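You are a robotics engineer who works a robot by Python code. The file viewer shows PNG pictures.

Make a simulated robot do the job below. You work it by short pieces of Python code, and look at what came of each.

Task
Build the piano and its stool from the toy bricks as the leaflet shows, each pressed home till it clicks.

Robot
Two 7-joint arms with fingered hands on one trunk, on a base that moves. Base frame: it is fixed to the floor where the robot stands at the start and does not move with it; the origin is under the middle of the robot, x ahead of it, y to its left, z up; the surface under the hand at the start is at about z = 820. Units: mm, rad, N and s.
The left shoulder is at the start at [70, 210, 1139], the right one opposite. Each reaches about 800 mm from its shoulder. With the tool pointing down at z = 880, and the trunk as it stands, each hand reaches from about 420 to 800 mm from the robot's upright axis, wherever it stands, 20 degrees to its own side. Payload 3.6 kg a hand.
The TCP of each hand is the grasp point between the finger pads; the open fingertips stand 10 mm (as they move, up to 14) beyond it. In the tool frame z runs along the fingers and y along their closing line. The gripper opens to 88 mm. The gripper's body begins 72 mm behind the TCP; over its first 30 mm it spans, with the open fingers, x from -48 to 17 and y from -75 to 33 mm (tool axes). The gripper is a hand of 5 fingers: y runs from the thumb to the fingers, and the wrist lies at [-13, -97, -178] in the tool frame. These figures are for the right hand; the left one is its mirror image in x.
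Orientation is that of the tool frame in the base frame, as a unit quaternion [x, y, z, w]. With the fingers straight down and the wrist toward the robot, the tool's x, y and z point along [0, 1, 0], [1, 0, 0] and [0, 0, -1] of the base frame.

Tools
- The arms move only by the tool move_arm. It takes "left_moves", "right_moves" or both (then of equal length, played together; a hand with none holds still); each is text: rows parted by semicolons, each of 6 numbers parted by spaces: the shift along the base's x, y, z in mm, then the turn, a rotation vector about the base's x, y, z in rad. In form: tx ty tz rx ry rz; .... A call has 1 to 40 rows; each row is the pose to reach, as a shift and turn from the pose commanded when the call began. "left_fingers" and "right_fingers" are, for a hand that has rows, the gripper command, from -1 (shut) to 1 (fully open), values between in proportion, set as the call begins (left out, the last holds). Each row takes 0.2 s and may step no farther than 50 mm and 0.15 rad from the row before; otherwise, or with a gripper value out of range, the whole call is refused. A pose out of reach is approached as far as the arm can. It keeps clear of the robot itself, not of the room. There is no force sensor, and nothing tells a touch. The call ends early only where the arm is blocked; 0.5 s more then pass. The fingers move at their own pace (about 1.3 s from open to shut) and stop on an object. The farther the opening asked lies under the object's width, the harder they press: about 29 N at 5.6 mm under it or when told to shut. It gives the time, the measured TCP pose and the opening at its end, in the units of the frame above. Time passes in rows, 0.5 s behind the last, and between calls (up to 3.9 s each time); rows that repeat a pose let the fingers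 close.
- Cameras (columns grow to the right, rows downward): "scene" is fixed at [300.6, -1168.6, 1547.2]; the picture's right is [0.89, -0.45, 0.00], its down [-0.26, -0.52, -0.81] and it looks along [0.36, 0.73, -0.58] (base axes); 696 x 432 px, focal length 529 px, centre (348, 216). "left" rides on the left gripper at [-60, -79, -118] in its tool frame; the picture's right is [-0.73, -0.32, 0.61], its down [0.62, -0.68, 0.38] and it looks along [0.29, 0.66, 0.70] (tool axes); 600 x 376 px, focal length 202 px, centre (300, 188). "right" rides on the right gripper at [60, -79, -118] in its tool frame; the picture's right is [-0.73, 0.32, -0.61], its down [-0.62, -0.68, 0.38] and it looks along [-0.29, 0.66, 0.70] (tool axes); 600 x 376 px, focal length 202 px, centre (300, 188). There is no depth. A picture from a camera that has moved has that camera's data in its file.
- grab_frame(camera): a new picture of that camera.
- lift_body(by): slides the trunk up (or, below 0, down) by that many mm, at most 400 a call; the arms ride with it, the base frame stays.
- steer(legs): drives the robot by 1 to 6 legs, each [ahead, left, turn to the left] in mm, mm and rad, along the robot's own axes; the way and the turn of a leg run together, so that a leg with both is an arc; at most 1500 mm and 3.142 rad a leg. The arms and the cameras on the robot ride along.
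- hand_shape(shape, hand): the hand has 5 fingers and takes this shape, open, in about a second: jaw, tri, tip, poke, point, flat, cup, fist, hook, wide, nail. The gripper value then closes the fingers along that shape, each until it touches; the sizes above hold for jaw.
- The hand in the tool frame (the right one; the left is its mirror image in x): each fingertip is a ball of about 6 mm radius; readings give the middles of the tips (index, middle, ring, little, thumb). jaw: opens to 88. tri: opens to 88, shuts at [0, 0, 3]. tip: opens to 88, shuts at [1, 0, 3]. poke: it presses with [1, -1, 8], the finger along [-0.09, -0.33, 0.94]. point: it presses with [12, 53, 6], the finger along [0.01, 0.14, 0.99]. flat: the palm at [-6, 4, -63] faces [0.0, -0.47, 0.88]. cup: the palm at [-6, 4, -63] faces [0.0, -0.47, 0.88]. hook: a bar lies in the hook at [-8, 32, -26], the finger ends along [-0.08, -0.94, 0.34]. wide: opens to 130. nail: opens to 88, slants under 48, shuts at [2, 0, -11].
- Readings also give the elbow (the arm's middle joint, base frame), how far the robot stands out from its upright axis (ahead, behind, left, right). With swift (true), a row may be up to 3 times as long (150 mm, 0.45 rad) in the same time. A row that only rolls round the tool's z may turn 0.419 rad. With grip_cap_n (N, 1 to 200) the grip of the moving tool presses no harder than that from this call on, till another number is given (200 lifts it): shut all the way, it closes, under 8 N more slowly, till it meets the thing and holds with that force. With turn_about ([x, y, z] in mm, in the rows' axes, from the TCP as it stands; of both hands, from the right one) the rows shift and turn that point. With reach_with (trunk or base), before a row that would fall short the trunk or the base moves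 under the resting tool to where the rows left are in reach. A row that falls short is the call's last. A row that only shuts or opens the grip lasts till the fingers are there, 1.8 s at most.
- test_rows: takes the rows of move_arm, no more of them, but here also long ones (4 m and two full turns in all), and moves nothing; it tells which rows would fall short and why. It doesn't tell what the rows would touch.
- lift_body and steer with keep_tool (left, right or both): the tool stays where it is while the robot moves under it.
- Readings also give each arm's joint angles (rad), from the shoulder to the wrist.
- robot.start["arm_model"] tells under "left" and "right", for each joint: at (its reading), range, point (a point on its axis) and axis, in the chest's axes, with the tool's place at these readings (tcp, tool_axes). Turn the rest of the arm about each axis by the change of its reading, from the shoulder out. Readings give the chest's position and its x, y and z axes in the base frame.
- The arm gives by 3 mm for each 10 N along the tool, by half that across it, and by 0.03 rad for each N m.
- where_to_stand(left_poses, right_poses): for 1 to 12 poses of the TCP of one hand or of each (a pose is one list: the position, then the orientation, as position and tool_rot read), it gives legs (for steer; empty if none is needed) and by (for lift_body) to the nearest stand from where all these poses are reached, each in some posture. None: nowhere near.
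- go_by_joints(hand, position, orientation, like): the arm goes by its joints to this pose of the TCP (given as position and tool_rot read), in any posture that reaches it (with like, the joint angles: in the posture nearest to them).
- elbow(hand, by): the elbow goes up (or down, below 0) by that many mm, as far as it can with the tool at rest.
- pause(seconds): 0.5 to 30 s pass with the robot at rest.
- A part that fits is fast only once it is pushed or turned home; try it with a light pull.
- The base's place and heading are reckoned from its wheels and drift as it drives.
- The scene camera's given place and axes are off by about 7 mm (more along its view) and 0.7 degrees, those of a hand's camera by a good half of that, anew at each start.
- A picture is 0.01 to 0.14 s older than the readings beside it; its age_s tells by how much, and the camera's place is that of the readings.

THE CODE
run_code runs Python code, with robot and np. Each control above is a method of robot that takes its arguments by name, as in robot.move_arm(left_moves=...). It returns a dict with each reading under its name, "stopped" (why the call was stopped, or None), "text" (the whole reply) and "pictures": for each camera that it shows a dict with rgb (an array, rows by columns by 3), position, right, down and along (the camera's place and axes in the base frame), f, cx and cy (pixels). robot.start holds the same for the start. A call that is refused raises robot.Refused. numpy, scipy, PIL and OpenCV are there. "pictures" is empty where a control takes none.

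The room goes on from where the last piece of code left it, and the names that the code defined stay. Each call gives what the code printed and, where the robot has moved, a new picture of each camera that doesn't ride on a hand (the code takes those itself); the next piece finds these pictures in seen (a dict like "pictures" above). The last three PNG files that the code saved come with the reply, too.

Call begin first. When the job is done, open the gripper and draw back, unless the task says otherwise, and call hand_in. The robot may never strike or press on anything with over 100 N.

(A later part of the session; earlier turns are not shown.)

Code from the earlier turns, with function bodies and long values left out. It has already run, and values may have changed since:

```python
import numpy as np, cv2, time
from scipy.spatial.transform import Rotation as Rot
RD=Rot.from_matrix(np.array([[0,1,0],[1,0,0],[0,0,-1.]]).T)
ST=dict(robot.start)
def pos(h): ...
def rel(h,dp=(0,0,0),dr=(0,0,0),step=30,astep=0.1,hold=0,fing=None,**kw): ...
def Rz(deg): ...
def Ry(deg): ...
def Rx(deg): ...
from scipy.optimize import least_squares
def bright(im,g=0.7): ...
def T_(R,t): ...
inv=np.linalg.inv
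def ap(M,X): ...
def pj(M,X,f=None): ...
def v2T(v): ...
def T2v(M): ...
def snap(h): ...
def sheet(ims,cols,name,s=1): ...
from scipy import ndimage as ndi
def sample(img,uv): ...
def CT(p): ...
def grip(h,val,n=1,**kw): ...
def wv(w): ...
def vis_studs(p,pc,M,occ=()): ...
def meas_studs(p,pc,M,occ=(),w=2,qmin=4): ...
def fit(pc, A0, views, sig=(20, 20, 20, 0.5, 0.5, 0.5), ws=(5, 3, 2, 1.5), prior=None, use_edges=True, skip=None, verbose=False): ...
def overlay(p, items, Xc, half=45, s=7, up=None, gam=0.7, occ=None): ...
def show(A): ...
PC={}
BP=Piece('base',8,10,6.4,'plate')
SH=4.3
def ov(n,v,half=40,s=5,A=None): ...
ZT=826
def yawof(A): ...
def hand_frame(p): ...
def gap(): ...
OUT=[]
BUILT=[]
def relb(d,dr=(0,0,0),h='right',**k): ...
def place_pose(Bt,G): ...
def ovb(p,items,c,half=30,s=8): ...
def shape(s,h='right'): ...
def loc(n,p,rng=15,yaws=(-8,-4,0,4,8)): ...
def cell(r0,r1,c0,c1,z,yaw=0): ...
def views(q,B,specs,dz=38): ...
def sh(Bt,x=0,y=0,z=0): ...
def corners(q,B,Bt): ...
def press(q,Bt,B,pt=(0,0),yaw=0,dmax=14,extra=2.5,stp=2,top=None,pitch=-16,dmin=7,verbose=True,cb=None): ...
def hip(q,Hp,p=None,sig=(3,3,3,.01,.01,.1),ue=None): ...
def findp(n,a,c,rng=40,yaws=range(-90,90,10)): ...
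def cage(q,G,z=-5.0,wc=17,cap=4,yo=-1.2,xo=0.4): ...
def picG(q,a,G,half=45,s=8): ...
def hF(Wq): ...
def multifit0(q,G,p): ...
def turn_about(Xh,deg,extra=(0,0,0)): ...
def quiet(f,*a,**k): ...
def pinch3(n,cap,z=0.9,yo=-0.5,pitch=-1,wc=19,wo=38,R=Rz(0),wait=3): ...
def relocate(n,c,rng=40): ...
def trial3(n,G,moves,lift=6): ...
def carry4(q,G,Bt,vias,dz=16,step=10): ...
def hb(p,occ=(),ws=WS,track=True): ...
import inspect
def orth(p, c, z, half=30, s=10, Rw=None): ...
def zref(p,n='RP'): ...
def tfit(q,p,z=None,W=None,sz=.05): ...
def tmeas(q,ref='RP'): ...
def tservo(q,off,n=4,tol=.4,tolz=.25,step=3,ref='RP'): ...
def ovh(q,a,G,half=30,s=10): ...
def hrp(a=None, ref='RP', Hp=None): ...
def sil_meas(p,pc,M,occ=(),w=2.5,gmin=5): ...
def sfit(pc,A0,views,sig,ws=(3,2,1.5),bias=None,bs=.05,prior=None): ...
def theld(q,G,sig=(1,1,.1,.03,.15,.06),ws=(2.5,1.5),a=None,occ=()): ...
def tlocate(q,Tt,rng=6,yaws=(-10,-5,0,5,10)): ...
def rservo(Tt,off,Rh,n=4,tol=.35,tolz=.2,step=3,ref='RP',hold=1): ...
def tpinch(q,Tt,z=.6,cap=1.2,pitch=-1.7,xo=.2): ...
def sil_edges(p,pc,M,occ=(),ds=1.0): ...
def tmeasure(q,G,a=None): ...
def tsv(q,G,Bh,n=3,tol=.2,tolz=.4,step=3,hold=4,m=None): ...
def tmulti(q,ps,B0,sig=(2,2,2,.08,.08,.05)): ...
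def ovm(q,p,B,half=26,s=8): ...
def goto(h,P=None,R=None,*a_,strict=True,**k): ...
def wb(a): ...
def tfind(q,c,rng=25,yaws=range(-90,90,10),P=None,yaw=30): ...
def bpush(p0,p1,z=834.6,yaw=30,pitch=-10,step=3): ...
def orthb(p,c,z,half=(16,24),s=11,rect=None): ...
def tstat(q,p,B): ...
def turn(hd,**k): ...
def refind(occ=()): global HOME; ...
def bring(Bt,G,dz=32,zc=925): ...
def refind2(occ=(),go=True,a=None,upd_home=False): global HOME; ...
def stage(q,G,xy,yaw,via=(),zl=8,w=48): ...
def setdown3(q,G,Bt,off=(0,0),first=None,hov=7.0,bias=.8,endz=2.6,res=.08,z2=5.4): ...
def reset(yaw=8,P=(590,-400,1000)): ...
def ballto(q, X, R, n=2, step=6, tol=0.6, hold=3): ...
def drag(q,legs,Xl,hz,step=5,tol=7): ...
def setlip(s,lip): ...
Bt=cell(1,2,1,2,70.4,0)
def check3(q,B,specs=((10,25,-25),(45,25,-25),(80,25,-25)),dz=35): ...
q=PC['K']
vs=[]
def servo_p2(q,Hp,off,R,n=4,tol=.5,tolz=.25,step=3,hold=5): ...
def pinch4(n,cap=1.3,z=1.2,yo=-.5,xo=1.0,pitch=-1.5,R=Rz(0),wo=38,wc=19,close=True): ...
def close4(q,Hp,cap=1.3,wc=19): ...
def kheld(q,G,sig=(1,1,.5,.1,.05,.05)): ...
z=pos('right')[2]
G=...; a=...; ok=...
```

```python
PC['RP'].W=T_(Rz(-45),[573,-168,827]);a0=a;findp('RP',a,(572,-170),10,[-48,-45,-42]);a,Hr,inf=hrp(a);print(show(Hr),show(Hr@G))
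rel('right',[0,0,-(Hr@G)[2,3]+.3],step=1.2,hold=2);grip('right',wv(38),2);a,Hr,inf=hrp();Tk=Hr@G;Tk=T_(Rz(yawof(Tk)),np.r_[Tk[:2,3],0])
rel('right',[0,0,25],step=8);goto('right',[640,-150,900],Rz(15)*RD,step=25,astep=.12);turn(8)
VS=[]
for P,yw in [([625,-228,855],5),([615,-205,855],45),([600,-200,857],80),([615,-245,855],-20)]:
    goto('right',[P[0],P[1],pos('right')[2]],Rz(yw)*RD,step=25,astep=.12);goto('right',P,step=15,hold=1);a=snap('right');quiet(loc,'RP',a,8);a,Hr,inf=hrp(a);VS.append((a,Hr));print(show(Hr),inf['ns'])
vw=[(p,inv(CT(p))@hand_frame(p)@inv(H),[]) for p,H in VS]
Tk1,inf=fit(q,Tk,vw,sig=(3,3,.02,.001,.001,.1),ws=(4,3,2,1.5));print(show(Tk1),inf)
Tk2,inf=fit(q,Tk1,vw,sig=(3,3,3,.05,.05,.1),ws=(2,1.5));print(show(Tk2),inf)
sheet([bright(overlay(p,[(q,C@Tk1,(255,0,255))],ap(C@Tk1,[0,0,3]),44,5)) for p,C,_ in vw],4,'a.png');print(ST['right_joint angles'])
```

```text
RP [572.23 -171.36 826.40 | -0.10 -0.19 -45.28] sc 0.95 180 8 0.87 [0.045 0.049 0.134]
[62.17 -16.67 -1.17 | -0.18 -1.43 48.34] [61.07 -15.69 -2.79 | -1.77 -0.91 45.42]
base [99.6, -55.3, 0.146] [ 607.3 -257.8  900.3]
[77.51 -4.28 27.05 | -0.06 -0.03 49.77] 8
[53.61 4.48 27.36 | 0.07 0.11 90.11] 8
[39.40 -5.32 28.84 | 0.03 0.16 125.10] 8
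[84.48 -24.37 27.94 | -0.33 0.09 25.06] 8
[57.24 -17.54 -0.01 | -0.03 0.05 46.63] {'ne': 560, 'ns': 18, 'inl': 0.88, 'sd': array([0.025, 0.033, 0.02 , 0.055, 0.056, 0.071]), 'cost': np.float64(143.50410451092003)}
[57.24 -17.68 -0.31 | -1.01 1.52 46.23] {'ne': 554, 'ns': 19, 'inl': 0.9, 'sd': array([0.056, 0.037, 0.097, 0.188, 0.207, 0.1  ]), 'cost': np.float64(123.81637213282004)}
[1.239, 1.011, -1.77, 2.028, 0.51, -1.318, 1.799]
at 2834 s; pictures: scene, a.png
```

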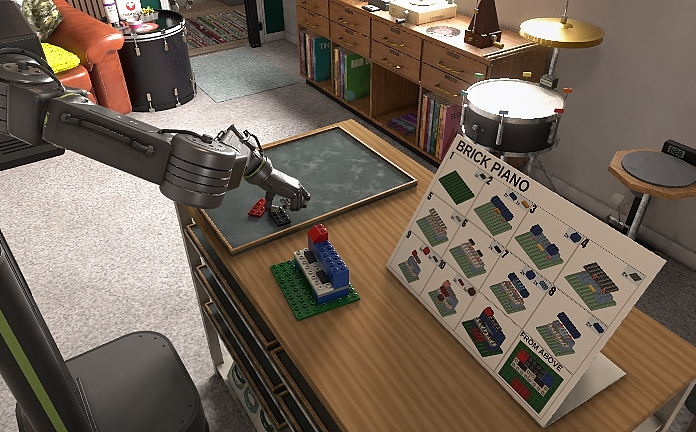

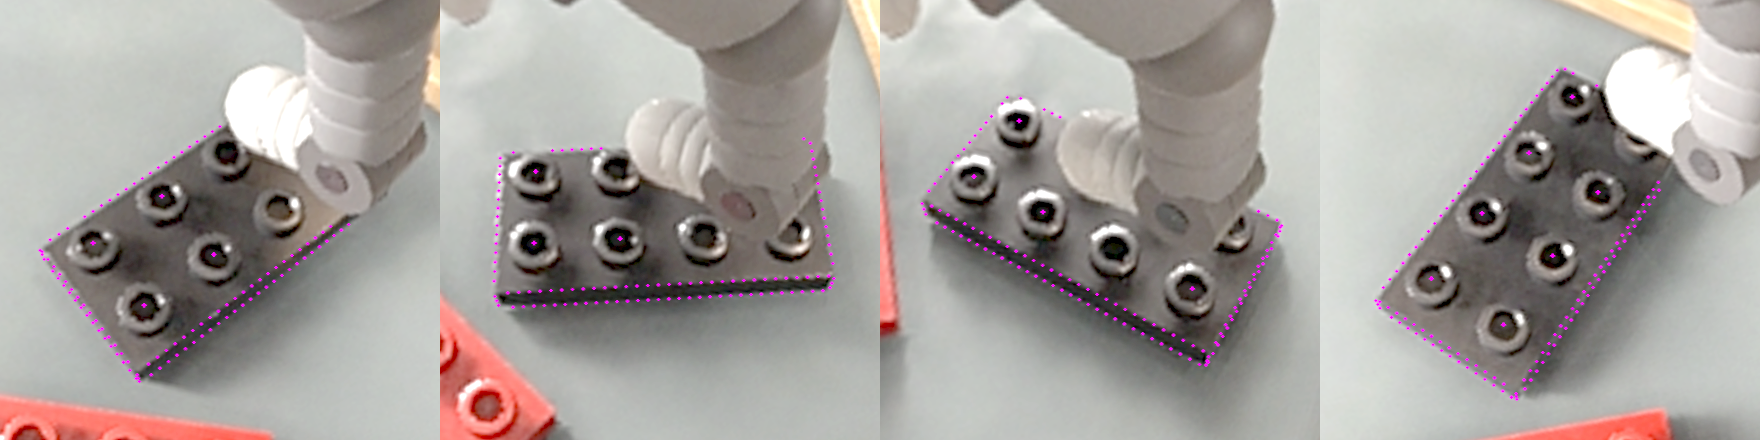

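```python
Tk=T_(Rz(46.5),[57.24,-17.6,0])
def kpinch(q,Tk,z=1.0,cap=1.3,pitch=-1.7,xo=1.2,yo=.2):
    W=PC['RP'].W@Tk;Rh=Ry(pitch)
    goto('right',np.r_[W[:2,3],846],Rot.from_matrix(W[:3,:3])*Rh*RD,step=10,astep=.12,hold=2,fing=wv(38))
    rservo(Tk,[xo,yo,z+3],Rh,n=1,step=4,hold=4);a,Hp=rservo(Tk,[xo,yo,z],Rh,n=6,tol=.55,tolz=.25,step=1.5,hold=5)
    G=inv(Hp);C=inv(CT(a))@hand_frame(a);G2,inf=fit(q,G,[(a,C,[])],sig=(2,2,.02,.002,.002,.1),ws=(2,1.5));print('own fit, z fixed',show(G2),' ref',show(G));OUT[:]=[(a,G,G2)]
    if abs(Hp[2,3]-z)>.5:print('height off');return None
    grip('right',wv(19),2,grip_cap_n=cap);g=[float(gap())]
    for i in range(3):rel('right',[0,0,.01],hold=2);g.append(float(gap()))
    a,Hr,inf=hrp();G=inv(Hr)@Tk;print(g,show(G),ST['right_fingertips'][0],ST['right_fingertips'][4])
    G2,inf=fit(q,G,[(a,inv(CT(a))@hand_frame(a),[])],sig=(2,2,.05,.01,.01,.1),ws=(3,2,1.5));print('closed',show(G2));return G2
G=kpinch(q,Tk)
if G is not None:
    rel('right',[0,0,6],step=1.5,hold=1);ok,G,a=kheld(q,G,(.5,.5,.15,.1,.05,.05))
    rel('right',[0,0,.01],hold=10);ok,G,a=kheld(q,G,(.5,.5,.15,.1,.05,.05))
    sheet([ovh(q,a,G,42,9)],1,'a.png')
```

```text
[-1.57 -1.14 19.54 | -0.07 -1.81 -0.10] 8
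    [1.77 0.66 2.96 | -0.03 -1.71 -0.22] 8
    [1.77 0.66 2.96 | -0.03 -1.71 -0.22] 8
    [0.99 0.27 1.06 | -0.10 -1.68 -0.14] 8
own fit, z fixed [-0.99 -0.18 -1.03 | 0.04 1.73 0.05]  ref [-1.02 -0.27 -1.03 | 0.11 1.68 0.14]
[26.2, 26.2, 26.2, 26.2] [-0.94 -0.34 -1.39 | 0.10 1.72 0.17] [0.8, 18.0, -10.0] [1.5, -21.2, -11.2]
closed [-2.12 -0.55 -1.36 | -0.79 2.35 -0.20]
t 2842.9 gap 26.2 G [-2.02 -1.69 -1.36 | -3.52 4.32 -1.11] 4 0.87 [0.8, 18.0, -10.0] [1.5, -21.2, -11.2] 
t 2845.1 gap 26.2 G [-1.96 -1.77 -1.39 | -3.88 4.27 -1.20] 4 0.89 [0.8, 18.0, -10.0] [1.5, -21.2, -11.2]
at 2845 s; pictures: scene, a.png
```

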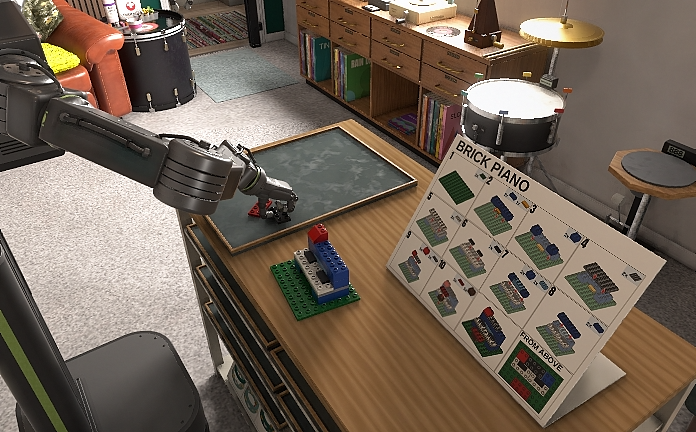

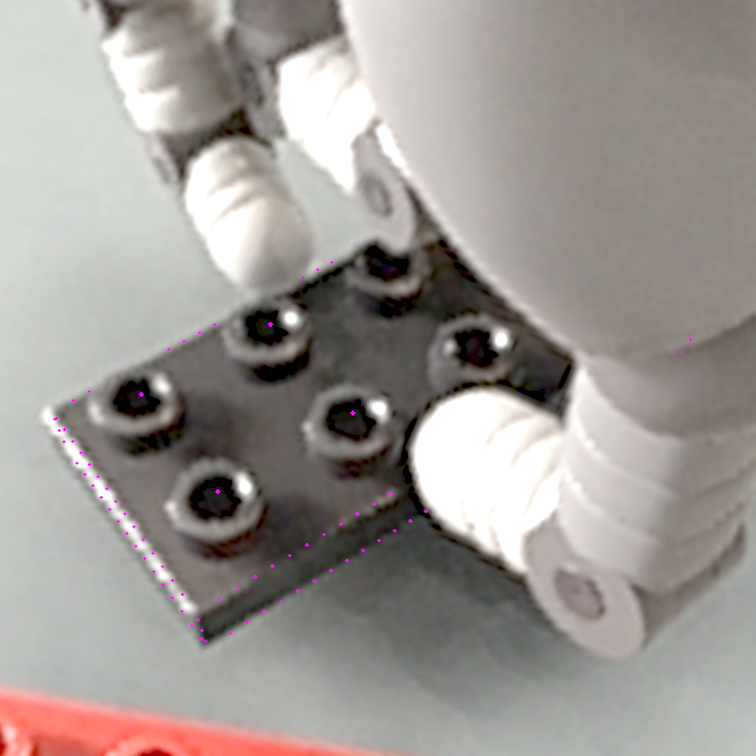

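```python
C=inv(CT(a))@hand_frame(a);rs=[]
for rx in (-12,-6,0):
    for ry in (-2,2,6):
        G0=T_(Ry(ry)*Rx(rx),[-2.1,-.6+rx*.08,-1.36]);A,inf=fit(q,G0,[(a,C,[])],sig=(1,1,.2,.15,.1,.05),ws=(3,2,1.5));rs.append((inf['cost'],A));print(show(A),inf['ne'],inf['ns'],inf['inl'],round(inf['cost'],1))
rs.sort(key=lambda t:t[0]);sheet([ovh(q,a,rs[0][1],42,9),ovh(q,OUT[0][0],OUT[0][1],42,9)],2,'a.png')
```

```text
[-1.46 -2.04 -1.20 | -11.53 -5.35 1.04] 70 1 0.92 15.4
[-1.42 -1.63 -1.40 | -6.70 2.29 -1.54] 84 4 0.84 26.0
[-1.09 -1.93 -1.30 | -9.60 1.84 -0.79] 80 2 0.93 18.2
[-1.93 -1.81 -1.39 | -6.10 2.55 -2.49] 87 4 0.89 24.2
[-1.92 -1.80 -1.41 | -6.09 2.56 -2.47] 87 4 0.91 23.9
[-1.91 -1.80 -1.42 | -6.07 2.58 -2.46] 87 4 0.91 24.2
[-1.95 -1.76 -1.41 | -3.80 4.20 -1.16] 89 4 0.9 24.2
[-2.01 -1.74 -1.41 | -3.67 4.38 -1.21] 90 4 0.88 23.9
[-2.01 -1.74 -1.42 | -3.66 4.43 -1.20] 90 4 0.88 23.9
at 2845 s; pictures: a.png
```

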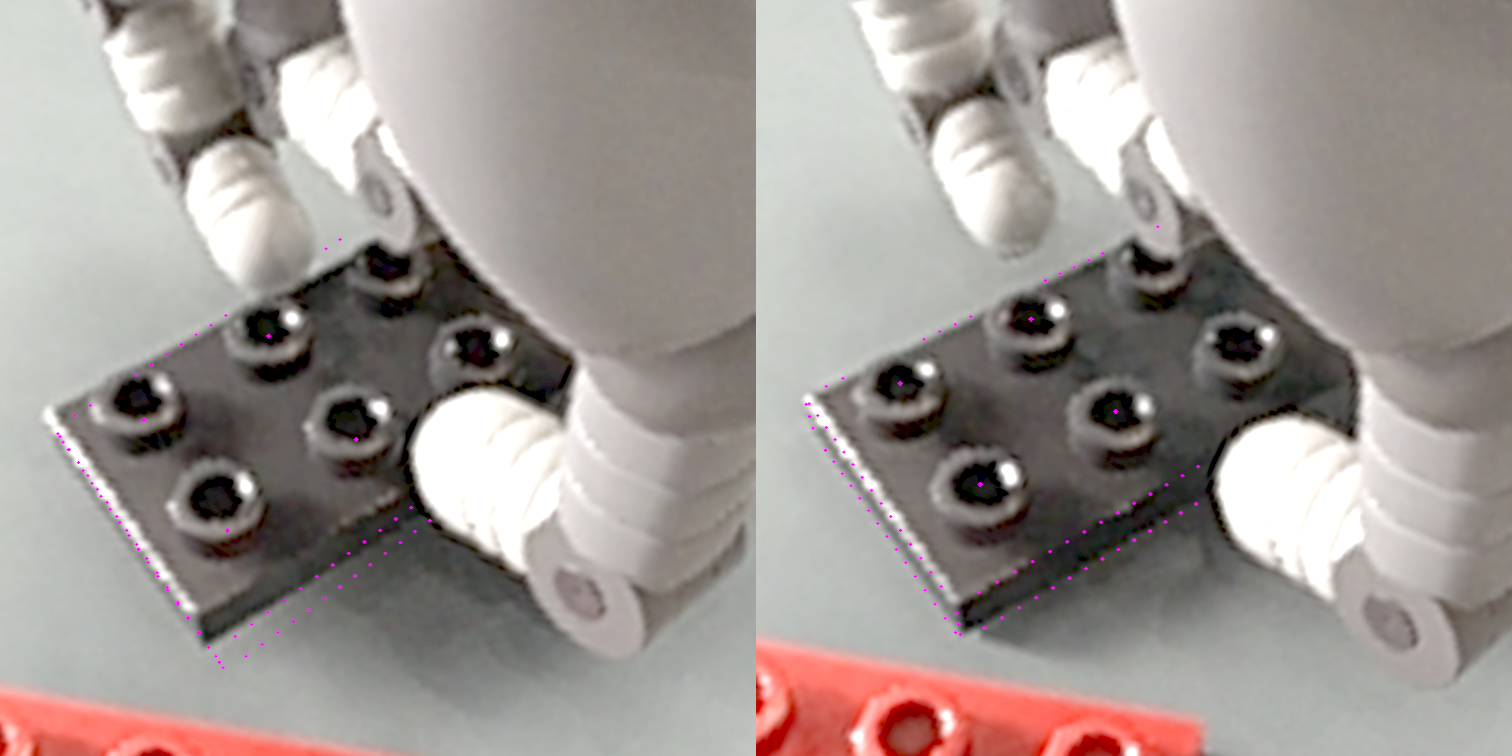

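```python
def hole(p,M,X,w=1.8):
    I=p['rgb'].astype(np.float32).mean(2)[...,None].repeat(3,2)
    g=np.arange(-w,w+1e-6,.2);dx,dy=np.meshgrid(g,g,indexing='ij');Cc=X+np.stack([dx,dy,0*dx],-1)
    an=np.arange(16)*np.pi/8;d=np.stack([np.cos(an),np.sin(an),0*an],-1)
    inn=np.concatenate([d*1.9,d[::2]*1.0]);rim=d*3.7
    f=lambda P:np.log(sample(I,pj(M,Cc[:,:,None]+P))[...,0]+25)
    ri=f(rim);ii=f(inn);lim=np.percentile(ri,70)
    sc=np.minimum(ri,lim).mean(-1)-ii.mean(-1);sc=ndi.gaussian_filter(sc,1,mode='nearest');i,j=np.unravel_index(np.argmax(sc),sc.shape)
    if i in(0,len(g)-1) or j in(0,len(g)-1): return None,0
    ox=(sc[i-1,j]-sc[i+1,j])/(2*(sc[i-1,j]-2*sc[i,j]+sc[i+1,j]));oy=(sc[i,j-1]-sc[i,j+1])/(2*(sc[i,j-1]-2*sc[i,j]+sc[i,j+1]))
    return X+[g[i]+ox*.2,g[j]+oy*.2,0],sc[i,j]
KS=np.array([[8,24,0],[-8,24,0],[8,8,0],[-8,8,0],[-8,-8,0]],float)+[0,0,q.studs()[0][2]]
aref,Gref,_=OUT[0];Mref=inv(CT(aref))@hand_frame(aref)@Gref
KB=np.array([hole(aref,Mref,X)[0] for X in KS]);print((KB-KS).round(2),q.studs()[0])
def kfit(a,G0,sig=(1,1,.15,.15,.06,.05),prior=None,S=None):
    C=inv(CT(a))@hand_frame(a);A=G0.copy();Pr=G0 if prior is None else prior;sig=np.array(sig,float);S=KB if S is None else S
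    for w in (2.4,1.6):
        M=C@A;XX=[];UU=[]
        for X in S:
            Y,s=hole(a,M,X,w)
            if Y is not None and s>.15:XX.append(X);UU.append(pj(M,Y))
        if len(XX)<2:return A,dict(ns=len(XX),res=9)
        XX=np.array(XX);UU=np.array(UU)
        def f(v):
            r=(pj(C@A@v2T(v),XX)-UU).ravel()/.2;return np.r_[np.sign(r)*np.sqrt(2*np.log1p(r**2/2)),T2v(inv(Pr)@A@v2T(v))/sig]
        o=least_squares(f,np.zeros(6),x_scale=[1,1,1,.03,.03,.03]);A=A@v2T(o.x)
    return A,dict(ns=len(XX),res=round(float(np.sqrt(((pj(C@A,XX)-UU)**2).mean())),2),sd=(np.sqrt(np.diag(inv(o.jac.T@o.jac)))*[1,1,1,57,57,57]).round(2))
G0=T_(Ry(2)*Rx(-4),[-2.1,-1.0,-1.36])
for sg in [(1,1,.15,.15,.06,.05),(2,2,2,.15,.1,.05)]:
    G,inf=kfit(a,G0,sg);print(show(G),inf)
G,inf=kfit(a,G0);sheet([ovh(q,a,G,42,9)],1,'a.png')
```

```text
[[ 0.15  0.27  0.  ]
 [-0.04  0.26  0.  ]
 [ 0.17  0.12  0.  ]
 [ 0.17  0.19  0.  ]
 [ 0.19  0.19  0.  ]] [ -8.  -24.   10.7]
[-2.46 -0.65 -1.38 | -2.22 3.46 -0.71] {'ns': 5, 'res': 0.12, 'sd': array([0.26, 0.21, 0.14, 0.72, 0.78, 0.5 ])}
[-2.59 -0.63 -1.30 | -2.23 3.70 -0.78] {'ns': 5, 'res': 0.13, 'sd': array([0.48, 0.31, 0.5 , 0.74, 0.82, 0.52])}
at 2845 s; pictures: a.png
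```

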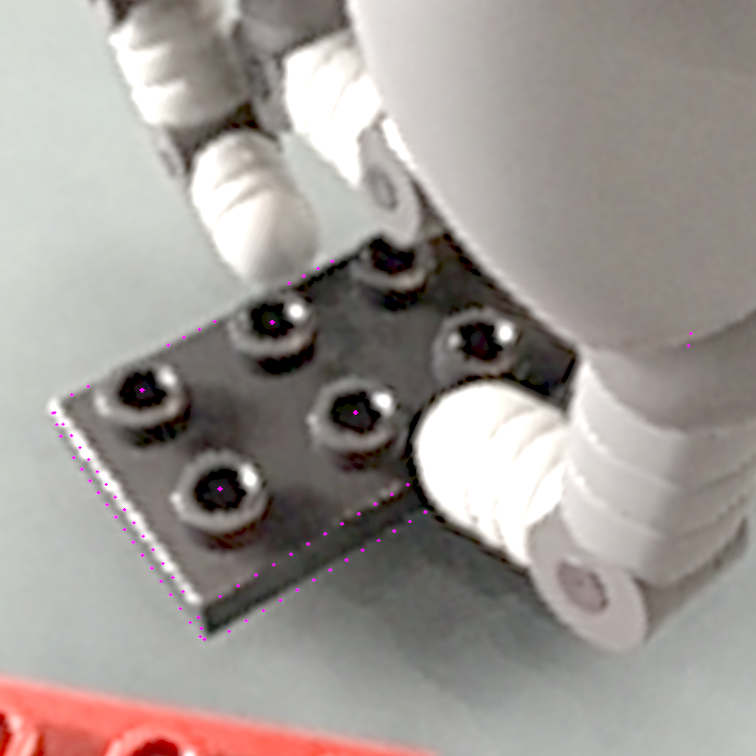

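```python
def kheld2(G,**k):
    a=snap('right');G2,inf=kfit(a,G,**k);ok=inf['ns']>=4 and inf['res']<.45 and gap()>24
    print('t %.1f gap %.1f G'%(ST['clock'],gap()),show(G2),inf['ns'],inf['res'],'' if ok else 'LOST?');return ok,G2,a
Bt=cell(1,2,3,6,70.4,0)
rel('right',[40,10,2],step=10);ok,G,a=kheld2(G)
if ok:rel('right',[-30,-5,0],step=10);ok,G,a=kheld2(G)
if ok:rel('right',[0,0,10],step=8);ok,G,a=kheld2(G)
P,R=place_pose(sh(Bt,0,-4,32),G);Rw=Rot.from_matrix(BP.W[:3,:3])*R*RD;Pw=ap(BP.W,P);print(Pw,goto('right',Pw,Rw,test=True)[:60])
for Pv in [[625,-290,870],[625,-340,922],Pw]:
    if not ok:break
    goto('right',Pv,Rw,step=10,astep=.05);ok,G,a=kheld2(G)
if ok:
    rel('right',[0,0,.01],hold=2);a=snap('right');G,inf=kfit(a,G);H=hb(a,occ=[(q,inv(CT(a))@hand_frame(a)@G)]);print(show(G),show(H@G),a['inf'],a['bw'],ST['right_joint angles'])
    sheet([ovb(a,[(b,b.B,(255,255,0)) for b in BUILT]+[(q,H@G,(255,0,255))],np.array([20,10,75.]),70,5)],1,'b.png')
```

```text
t 2846.7 gap 26.2 G [-2.34 -0.54 -1.37 | -2.76 2.52 0.12] 5 0.07 
t 2848.0 gap 26.2 G [-2.39 -0.47 -1.37 | -2.99 2.54 0.33] 5 0.07 
t 2849.0 gap 26.2 G [-2.59 -0.39 -1.35 | -3.01 3.00 0.25] 5 0.1 
[ 620.99  -455.067  922.503] every row is in reach
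right fingertips at the last pose, as 
t 2851.2 gap 26.2 G [-2.46 -0.67 -1.34 | -5.27 2.74 -0.09] 5 0.12 
t 2853.4 gap 26.2 G [-2.62 -0.91 -1.33 | -7.99 3.45 -0.45] 5 0.09 
t 2856.3 gap 26.2 G [-2.67 -0.97 -1.34 | -8.67 3.41 -0.42] 5 0.05 
[-2.65 -1.00 -1.34 | -8.79 3.43 -0.48] [31.59 -5.37 102.44 | -5.70 0.05 -0.87] {'ns': 43, 'inl': 0.91} [ 587.269 -449.729  820.503   -1.341] [1.321, 1.625, -1.703, 1.887, 0.995, -0.586, 0.782]
at 2857 s; pictures: scene, b.png
```

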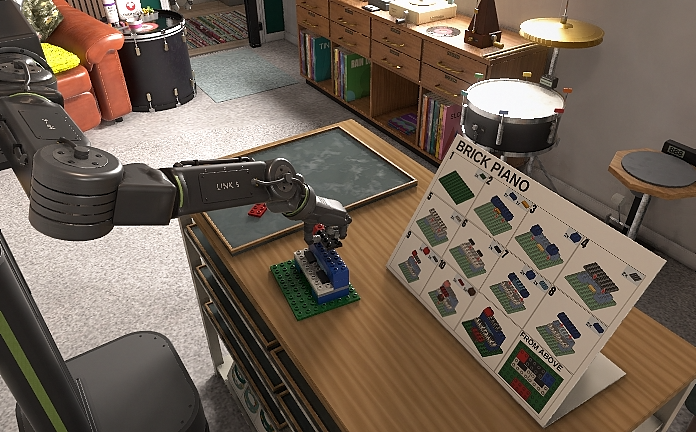

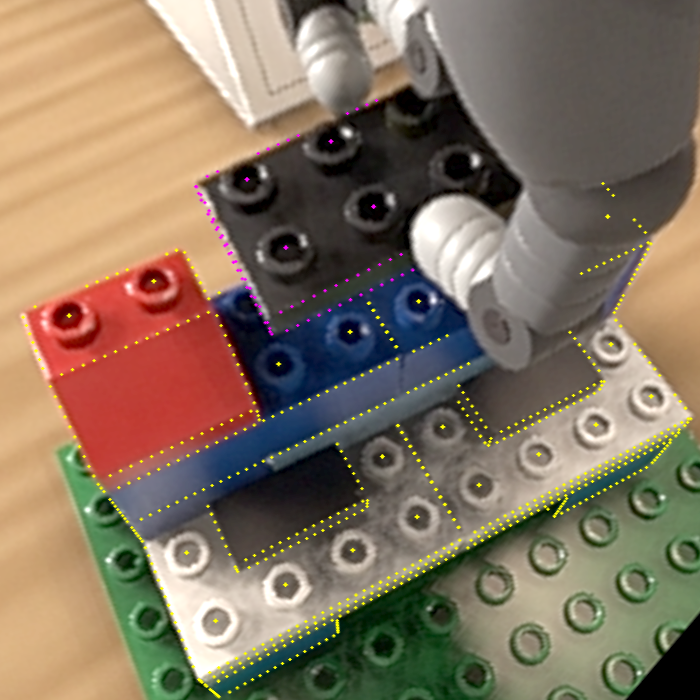

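```python
def kmeas(G,sig=(.7,.7,.12,.12,.05,.04)):
    a=snap('right');G2,inf=kfit(a,G,sig);H=hb(a,occ=[(q,inv(CT(a))@hand_frame(a)@G2)]);B=H@G2
    print('t %.1f gap %.1f G'%(ST['clock'],gap()),show(G2),inf['ns'],inf['res'],' B',show(B),a['inf']['ns'],a['inf']['inl'],a['bw'].round(1));return a,G2,H,B
def ksv(m,Bh,n=3,tol=.25,tolz=.4,step=3,hold=3,meas=None):
    meas=meas or kmeas
    for i in range(n):
        a,G,H,B=m;e=Bh[:3,3]-B[:3,3];er=Rot.from_matrix(Bh[:3,:3]@B[:3,:3].T).as_rotvec()
        if gap()<24:print('LOST');break
        if np.hypot(e[0],e[1])<tol and abs(e[2])<tolz and abs(er[2])<.007 and np.linalg.norm(er)<.02:break
        if np.linalg.norm(er)<.005:er*=0
        if np.linalg.norm(er)<.03:er*=.7
        Rr=Rot.from_rotvec(er);d=Bh[:3,3]+Rr.apply(H[:3,3]-B[:3,3])-H[:3,3]
        relb(d*(.7 if np.linalg.norm(d)<1.5 else 1),er,step=step,astep=.04,hold=hold);m=meas(G)
    return m
m=(a,G,H,H@G)
m=ksv(m,sh(Bt,0,-3.5,16),n=1,step=5)
m=ksv(m,sh(Bt,0,-2,8.5),n=2,tol=.6,tolz=1)
m=ksv(m,sh(Bt,0,-.3,5.6),n=5,tol=.3,tolz=.5,step=1.5,hold=4)
sheet([ovh(q,m[0],m[1],50,7)],1,'a.png')
```

```text
t 2859.1 gap 26.2 G [-2.55 -1.11 -1.34 | -9.65 3.23 -0.18] 5 0.07  B [31.88 -3.83 87.20 | -1.06 -0.24 0.50] 35 0.93 [ 587.  -450.4  818.9   -1.3]
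t 2860.3 gap 26.2 G [-2.64 -1.22 -1.34 | -10.47 3.32 -0.43] 5 0.12  B [30.73 -1.42 78.34 | -1.10 0.06 0.30] 33 0.95 [ 586.5 -450.7  817.2   -1.5]
t 2861.2 gap 26.2 G [-2.64 -1.30 -1.34 | -11.01 3.37 -0.66] 5 0.13  B [32.91 -1.92 78.54 | -0.87 0.01 -0.34] 34 0.94 [ 588.  -450.2  819.1   -1.3]
t 2862.7 gap 26.2 G [-2.66 -1.32 -1.35 | -11.08 3.26 -0.79] 5 0.14  B [32.57 -0.68 76.32 | -0.37 -0.33 -0.44] 31 0.94 [ 586.4 -450.   819.9   -1.4]
t 2863.8 gap 26.2 G [-2.58 -1.30 -1.38 | -10.56 3.15 -0.57] 5 0.13  B [31.82 0.08 75.39 | 0.24 0.14 0.24] 33 0.94 [ 586.4 -449.2  817.5   -1.4]
t 2864.9 gap 26.2 G [-2.63 -1.30 -1.39 | -10.96 3.28 -0.69] 5 0.14  B [31.40 -0.90 76.67 | -0.11 0.21 0.14] 33 0.95 [ 586.6 -450.3  818.9   -1.3]
t 2866.0 gap 26.2 G [-2.64 -1.28 -1.41 | -10.52 3.36 -0.65] 5 0.15  B [32.02 0.27 75.68 | 0.27 0.36 0.20] 33 0.95 [ 586.2 -450.2  819.9   -1.3]
t 2867.1 gap 26.2 G [-2.58 -1.27 -1.44 | -10.40 3.33 -0.54] 5 0.12  B [32.28 0.32 75.82 | 0.21 -0.09 0.31] 33 0.94 [ 587.1 -450.4  818.2   -1.2]
at 2867 s; pictures: scene, a.png
```

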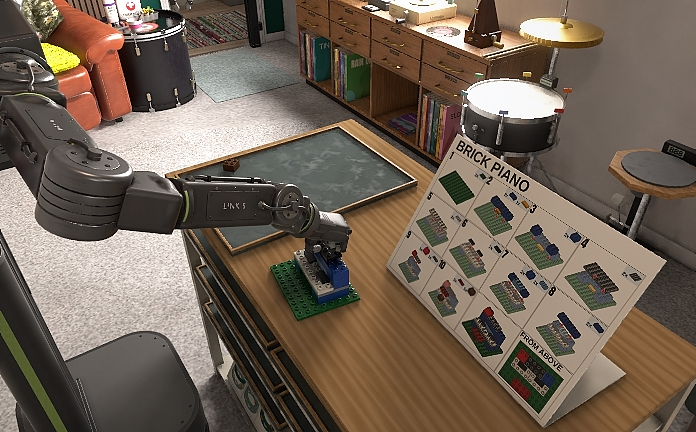

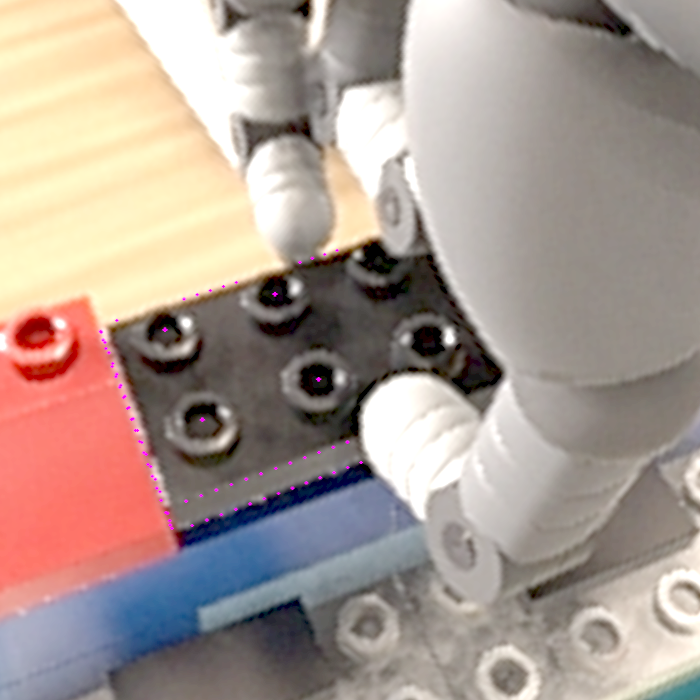

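```python
for i in range(3):
    B=m[3];dz=B[2,3]-Bt[2,3]
    if dz<4.0 or gap()<24.5:break
    e=Bt[:3,3]-B[:3,3];k=.6 if dz>4.6 else 0
    relb([e[0]*k,e[1]*k,-min(1.0,dz-3.4)],step=1,hold=2);m=kmeas(m[1])
grip('right',wv(36),2);m=kmeas(m[1],(1.5,1.5,1,.1,.1,.05))
relb([0,0,5],step=2);relb([0,0,28],step=8)
def kmulti(ps,B0,sig=(2,2,2,.08,.08,.05)):
    A=B0.copy();sig=np.array(sig,float);occ=[(b,b.B) for b in BUILT if b is not q]
    for w in (2.4,1.6):
        ms=[]
        for p in ps:
            C=inv(p['Tb']);M=C@A;XX=[];UU=[]
            for X in vis_studs(p,q,M,[(b,C@Bb) for b,Bb in occ]):
                Y,s=hole(p,M,X,w)
                if Y is not None and s>.15:XX.append(X);UU.append(pj(M,Y))
            if XX:ms.append((C,np.array(XX),np.array(UU)))
        rf=lambda A:np.concatenate([(pj(C@A,X)-U).ravel() for C,X,U in ms])
        def f(v):
            r=rf(A@v2T(v))/.2;return np.r_[np.sign(r)*np.sqrt(2*np.log1p(r**2/2)),T2v(inv(B0)@A@v2T(v))/sig]
        o=least_squares(f,np.zeros(6),x_scale=[1,1,1,.03,.03,.03]);A=A@v2T(o.x)
    print('kmulti',show(A),corners(q,A,Bt),len(rf(A))//2,np.sqrt((rf(A)**2).mean()).round(2));return A
ps=views(q,sh(Bt,z=3.3),[(0,30,-35),(45,30,-30),(85,30,-30)],dz=38);B=kmulti(ps,sh(Bt,z=3.5))
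sheet([ovm(q,p,B,45,6) for p in ps],3,'a.png')
```

```text
t 2868.0 gap 26.2 G [-2.87 -0.98 -1.50 | -8.69 4.63 -1.18] 5 0.1  B [31.63 -0.22 75.28 | 2.07 1.24 -0.06] 32 0.96 [ 586.5 -450.5  818.6   -1.4]
t 2868.9 gap 26.7 G [-2.11 -1.19 -1.50 | -8.42 4.43 -0.48] 5 0.14  B [32.45 -0.25 74.43 | 2.25 0.93 0.57] 33 0.95 [ 588.1 -448.9  817.7   -1.3]
t 2869.6 gap 26.7 G [-2.03 -1.25 -1.48 | -8.76 4.15 -0.47] 5 0.11  B [32.51 -0.29 74.41 | 1.88 0.63 0.53] 32 0.94 [ 588.1 -448.9  817.6   -1.3]
t 2871.0 gap 36.1 G [-2.27 -0.98 -0.47 | -9.12 3.57 -0.12] 5 0.12  B [32.41 -0.26 74.32 | 1.48 0.13 0.75] 32 0.94 [ 585.7 -450.2  818.1   -1.4]
kmulti [32.65 -0.36 74.40 | 0.13 1.07 0.07] [3.8 3.6 4.4 4.2] 24 0.35
at 2878 s; pictures: scene, a.png
```

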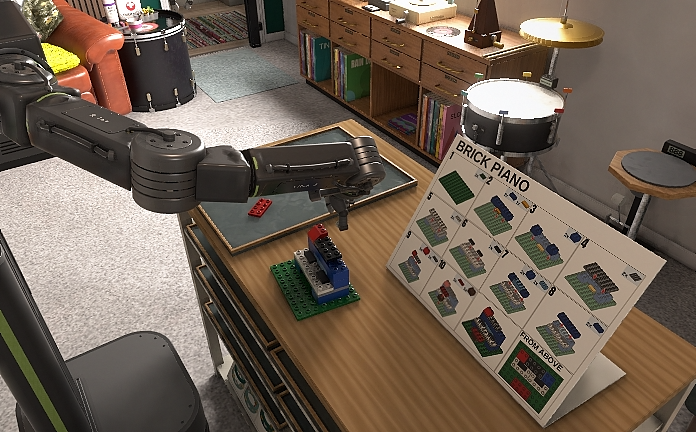

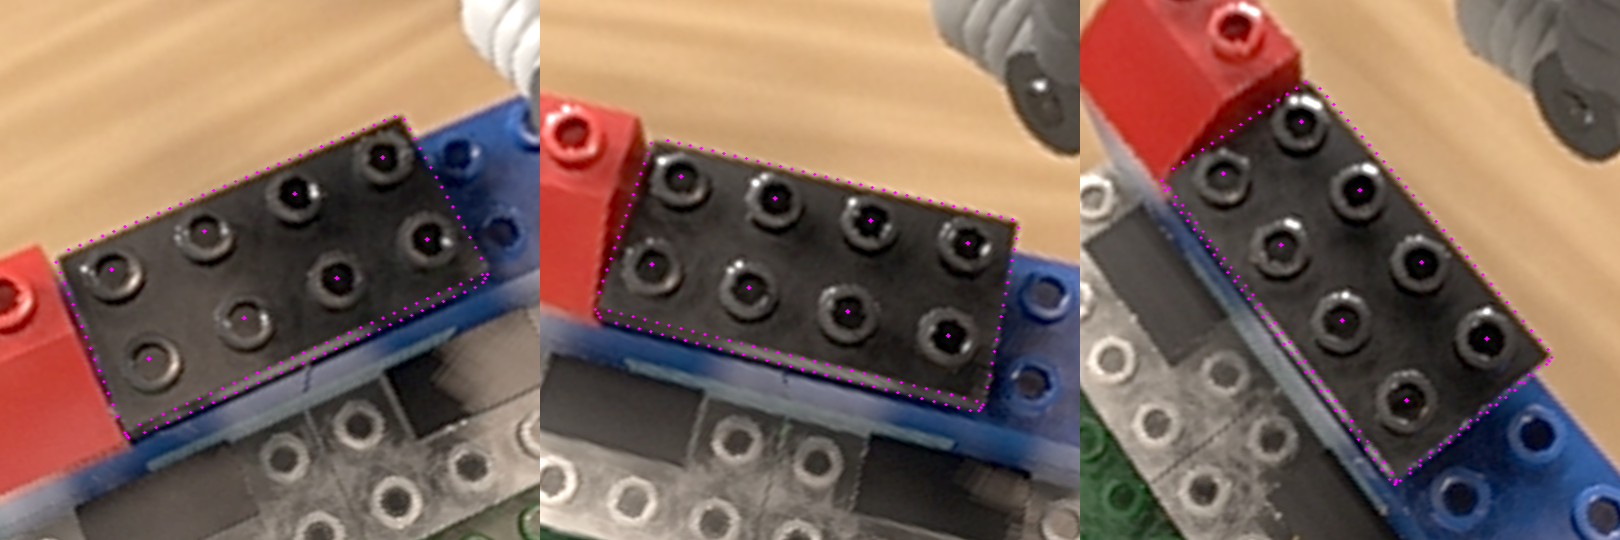

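```python
occ=[(b,b.B) for b in BUILT]
for z0 in (3.3,4.3):
    B2,inf=fit(q,sh(Bt,.3,-.2,z0),[(x,inv(x['Tb']),occ) for x in ps],sig=(2,2,3,.1,.1,.1),ws=(2,1.5));print(show(B2),corners(q,B2,Bt),inf['ne'],inf['ns'],inf['inl'])
B3_,inf=sfit(q,sh(Bt,.3,-.2,3.8),[(x,inv(x['Tb']),occ) for x in ps],(2,2,2,.02,.02,.05),(2,1.5));print(show(B3_),inf)
sheet([orthb(p,(32,0),70.4+z+6.4,half=(22,40),s=7,rect=(15.9,31.9)) for z in (3.3,4.3) for p in ps],3,'a.png')
```

```text
[32.53 -0.39 74.05 | -0.15 2.10 0.23] [3.  3.2 4.1 4.3] 518 24 0.89
[32.54 -0.39 74.03 | -0.17 2.08 0.21] [3.  3.1 4.1 4.3] 518 24 0.89
[31.42 0.26 76.27 | -1.14 -4.27 -0.17] {'ne': 448, 'inl': 0.84, 'b': np.float64(-0.06), 'per': [{0: (-0.2, 61), 2: (-0.1, 61), 6: (0.71, 11), 7: (-1.26, 3), 10: (0.71, 4), 11: (1.49, 3)}, {0: (-0.4, 61), 2: (0.07, 61), 6: (-0.09, 18), 10: (0.38, 4), 11: (1.0, 3)}, {0: (0.16, 61), 2: (-0.31, 61), 4: (0.18, 25), 5: (-0.96, 4), 10: (0.67, 4), 11: (0.91, 3)}], 'sd': array([0.05, 0.05, 0.19, 0.33, 0.7 , 0.09, 0.03])}
at 2878 s; pictures: a.png
```

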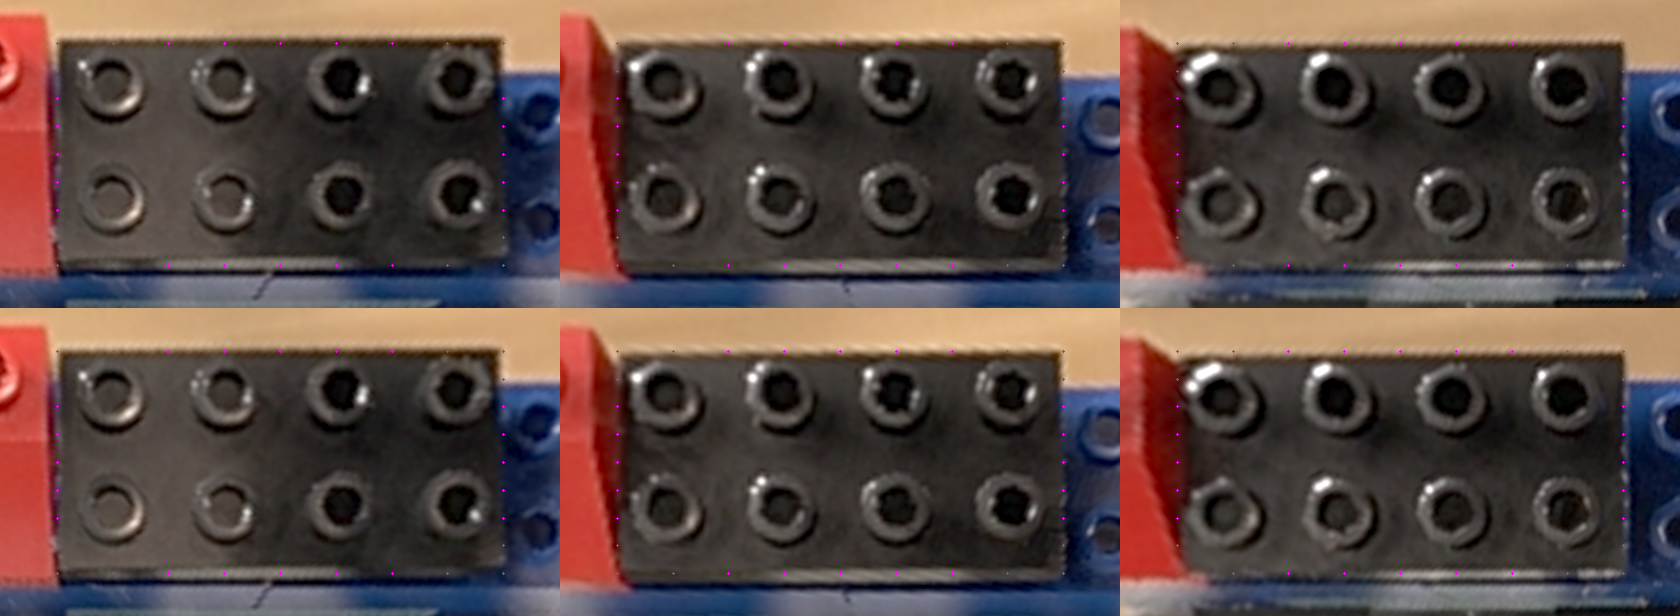

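```python
B=B2.copy()
B=press(q,Bt,B,pt=(-.7,.4),yaw=8,dmax=5,dmin=4,stp=1.5)
ps=views(q,sh(Bt,z=2),[(5,30,-35),(45,30,-30),(85,30,-30)],dz=38)
def kchk(ps,B):
    best=None
    for B0 in (B,sh(Bt,z=0),Bt@T_(Ry(6),[0,0,1.7]),Bt@T_(Ry(-6),[0,0,1.7]),sh(Bt,z=3.3)):
        A,inf=fit(q,B0,[(x,inv(x['Tb']),occ) for x in ps],sig=(1,1,3,.1,.1,.05),ws=(3,2,1.5));sc=inf['inl']*(inf['ne']+10*inf['ns'])
        if best is None or sc>best[0]:best=(sc,A,inf)
    _,A,inf=best;print('fit',show(A),corners(q,A,Bt),inf['ns'],inf['inl']);kmulti(ps,A);sheet([ovm(q,p,A,45,6) for p in ps],3,'a.png');return A
B=kchk(ps,B)
```

```text
cmd 5.5 give 0.9 ball [31.9 -1.  87.3] [5.9 5.9 4.7 4.7] 4 0.88 
cmd 7.0 give 1.4 ball [31.2 -0.2 86.6] [4.4 4.2 3.9 3.7] 3 0.83 
cmd 8.5 give 2.8 ball [31.6  0.3 86.7] [4.7 5.3 3.6 4.2] 3 1.0 
cmd 10.0 give 4.3 ball [31.8  0.2 87.3] [3.6 3.9 3.5 3.8] 3 0.83 
cmd 10.9 give 5.1 ball [32.3  0.2 86.6] [3.2 3.7 3.3 3.8] 3 0.83 
max give 5.1 [3.2 3.6 3.4 3.8] 6 plate moved [-0.9  0.1 -0.5 -0. ]
fit [31.34 0.05 74.01 | 0.86 4.88 0.35] [2.7 1.8 5.4 4.5] 24 0.89
kmulti [31.93 0.06 73.37 | 0.22 3.07 -0.26] [2.2 2.  3.9 3.7] 24 0.19
at 2899 s; pictures: scene, a.png
```

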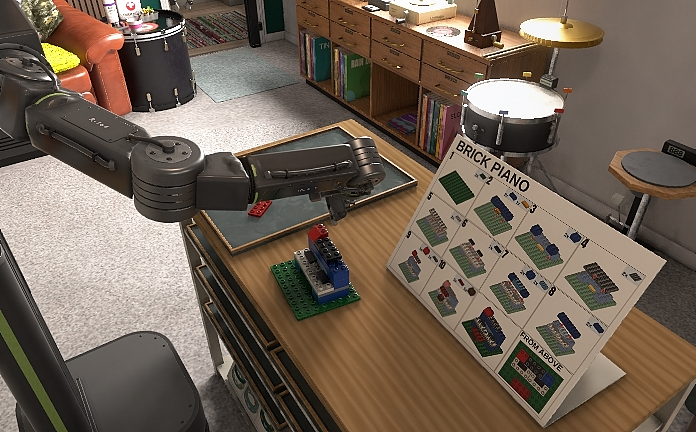

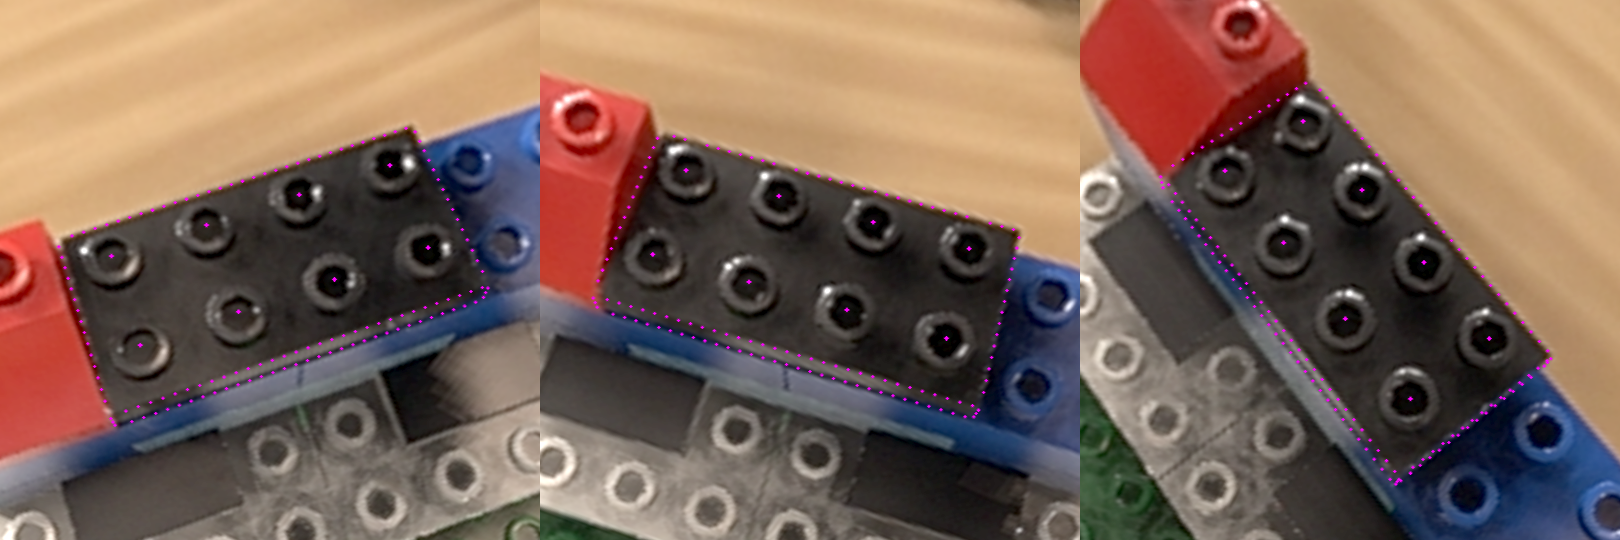

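```python
B=Bt@T_(Ry(3),[-.05,.05,3.0])
B=press(q,Bt,B,pt=(0,0),yaw=8,dmax=14,dmin=14,stp=2.5)
ps=views(q,sh(Bt,z=1),[(5,30,-35),(45,30,-30),(85,30,-30)],dz=38)
def kchk(ps):
    rs=[]
    for B0 in (Bt,Bt@T_(Ry(6),[0,0,1.7]),Bt@T_(Ry(-6),[0,0,1.7])):
        rs.append(kmulti(ps,B0))
    A=rs[0];sheet([ovm(q,p,A,45,6) for p in ps],3,'a.png');return A
B=kchk(ps)
```

```text
cmd 6.5 give 1.4 ball [29.9  0.7 86.4] [2.8 2.1 3.6 2.9] 2 1.0 
cmd 9.0 give 4.2 ball [30.5  0.8 87.1] [3.6 3.6 3.5 3.4] 3 1.0 
cmd 11.5 give 5.5 ball [32.4  0.7 85.3] [1.1 2.8 3.7 5.4] 3 0.83 
cmd 14.0 give 8.0 ball [32.   0.7 85.3] [1.1 1.7 3.9 4.5] 3 0.83 
cmd 16.5 give 9.9 ball [32.1  0.3 84.8] [1.3 4.6 2.8 6.2] 2 1.0 
cmd 19.0 give 12.6 ball [32.3  0.1 85.3] [1.5 4.8 2.5 5.9] 2 1.0 
cmd 20.6 give 12.6 ball [31.9  0.6 84. ] [1.  1.5 0.1 0.6] 3 0.83 
cmd 22.2 give 13.8 ball [32.2  1.1 82.8] [ 0.6  0.4  0.  -0.2] 3 0.83 
cmd 23.0 give 15.2 ball [32.2  0.9 84.3] [ 0.8  1.8 -0.1  0.9] 3 0.67 
max give 15.2 [ 0.9  1.  -0.1 -0. ] 7 plate moved [-0.   0.   1.5  0. ]
kmulti [31.95 0.06 70.63 | 0.06 0.88 -0.37] [ 0.  -0.1  0.5  0.4] 24 0.32
kmulti [31.92 0.07 70.64 | 0.10 1.05 -0.36] [ 0.  -0.1  0.6  0.5] 24 0.32
kmulti [31.97 0.08 70.62 | 0.18 0.79 -0.33] [ 0.1 -0.1  0.5  0.3] 24 0.32
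at 2924 s; pictures: scene, a.png
```

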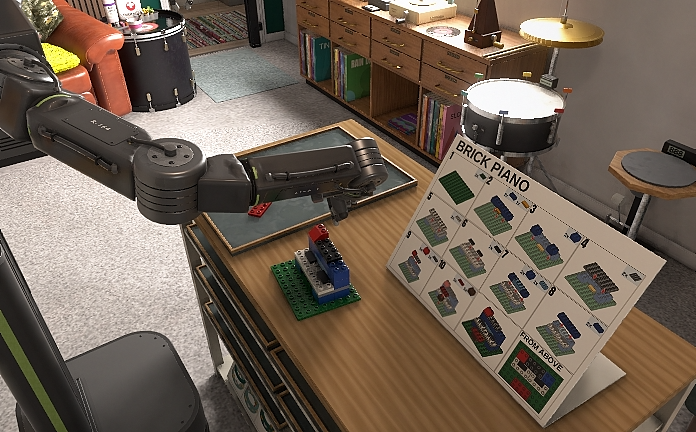

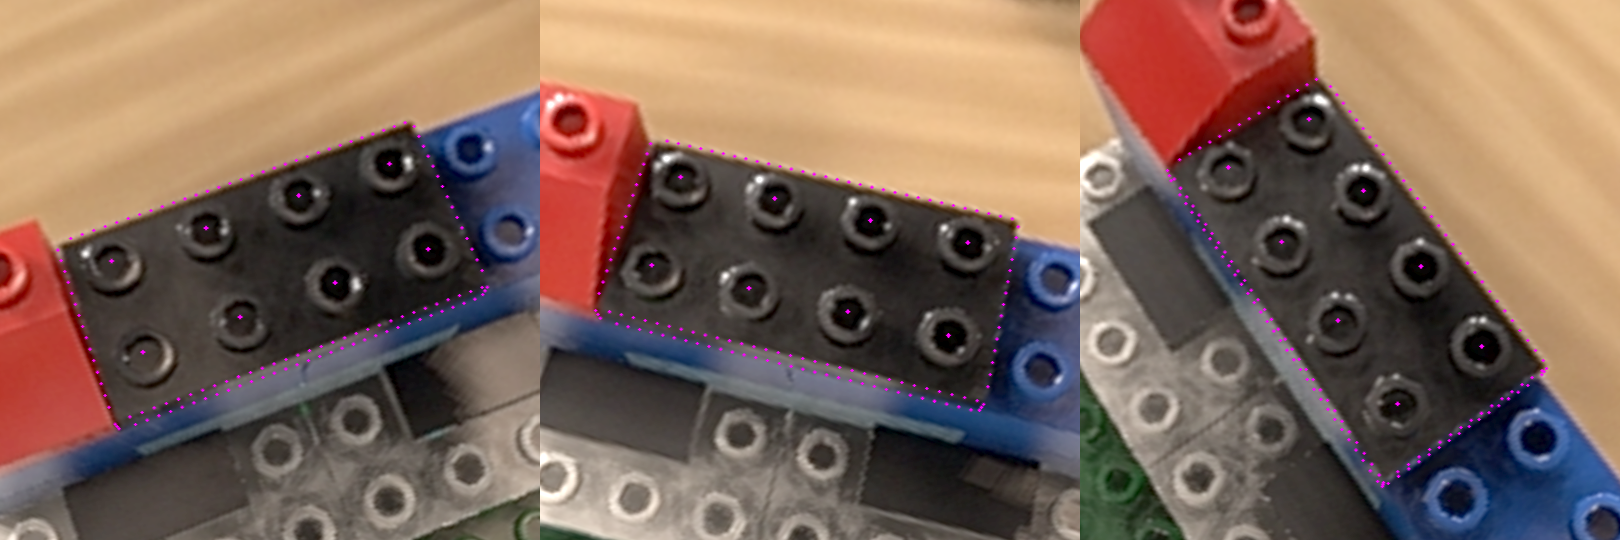

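```python
B=press(q,Bt,Bt,pt=(-7,8),top=q.h+SH,yaw=8,dmax=10,dmin=10,stp=3,verbose=False)
B=press(q,Bt,Bt,pt=(0,-16),yaw=8,dmax=13,dmin=13,stp=3,verbose=False)
ps=views(q,Bt,[(5,30,-35),(45,30,-30),(85,30,-30)],dz=38);B=kchk(ps);print(ps[-1]['bw'])
q.B=Bt.copy();BUILT.append(q)
```

```text
re-found base {'ns': 32, 'inl': 0.95} shift 7.0
max give 10.5 [ 0.3  0.6 -0.5 -0.1] 6 plate moved [-15.2  -0.5   0.9   0.4]
max give 13.4 [ 0.7  0.9 -0.2 -0. ] 8 plate moved [ 3.6 -0.6  0.9  0.7]
kmulti [31.92 -0.03 70.69 | -0.07 0.82 -0.43] [0.  0.1 0.5 0.6] 24 0.33
kmulti [31.87 -0.05 70.74 | -0.22 0.97 -0.48] [-0.1  0.2  0.5  0.7] 24 0.33
kmulti [31.94 -0.05 70.71 | -0.17 0.67 -0.46] [0.  0.2 0.4 0.6] 24 0.33
[ 576.558 -452.91   819.366   -0.35 ]
at 2963 s; pictures: scene, a.png
```

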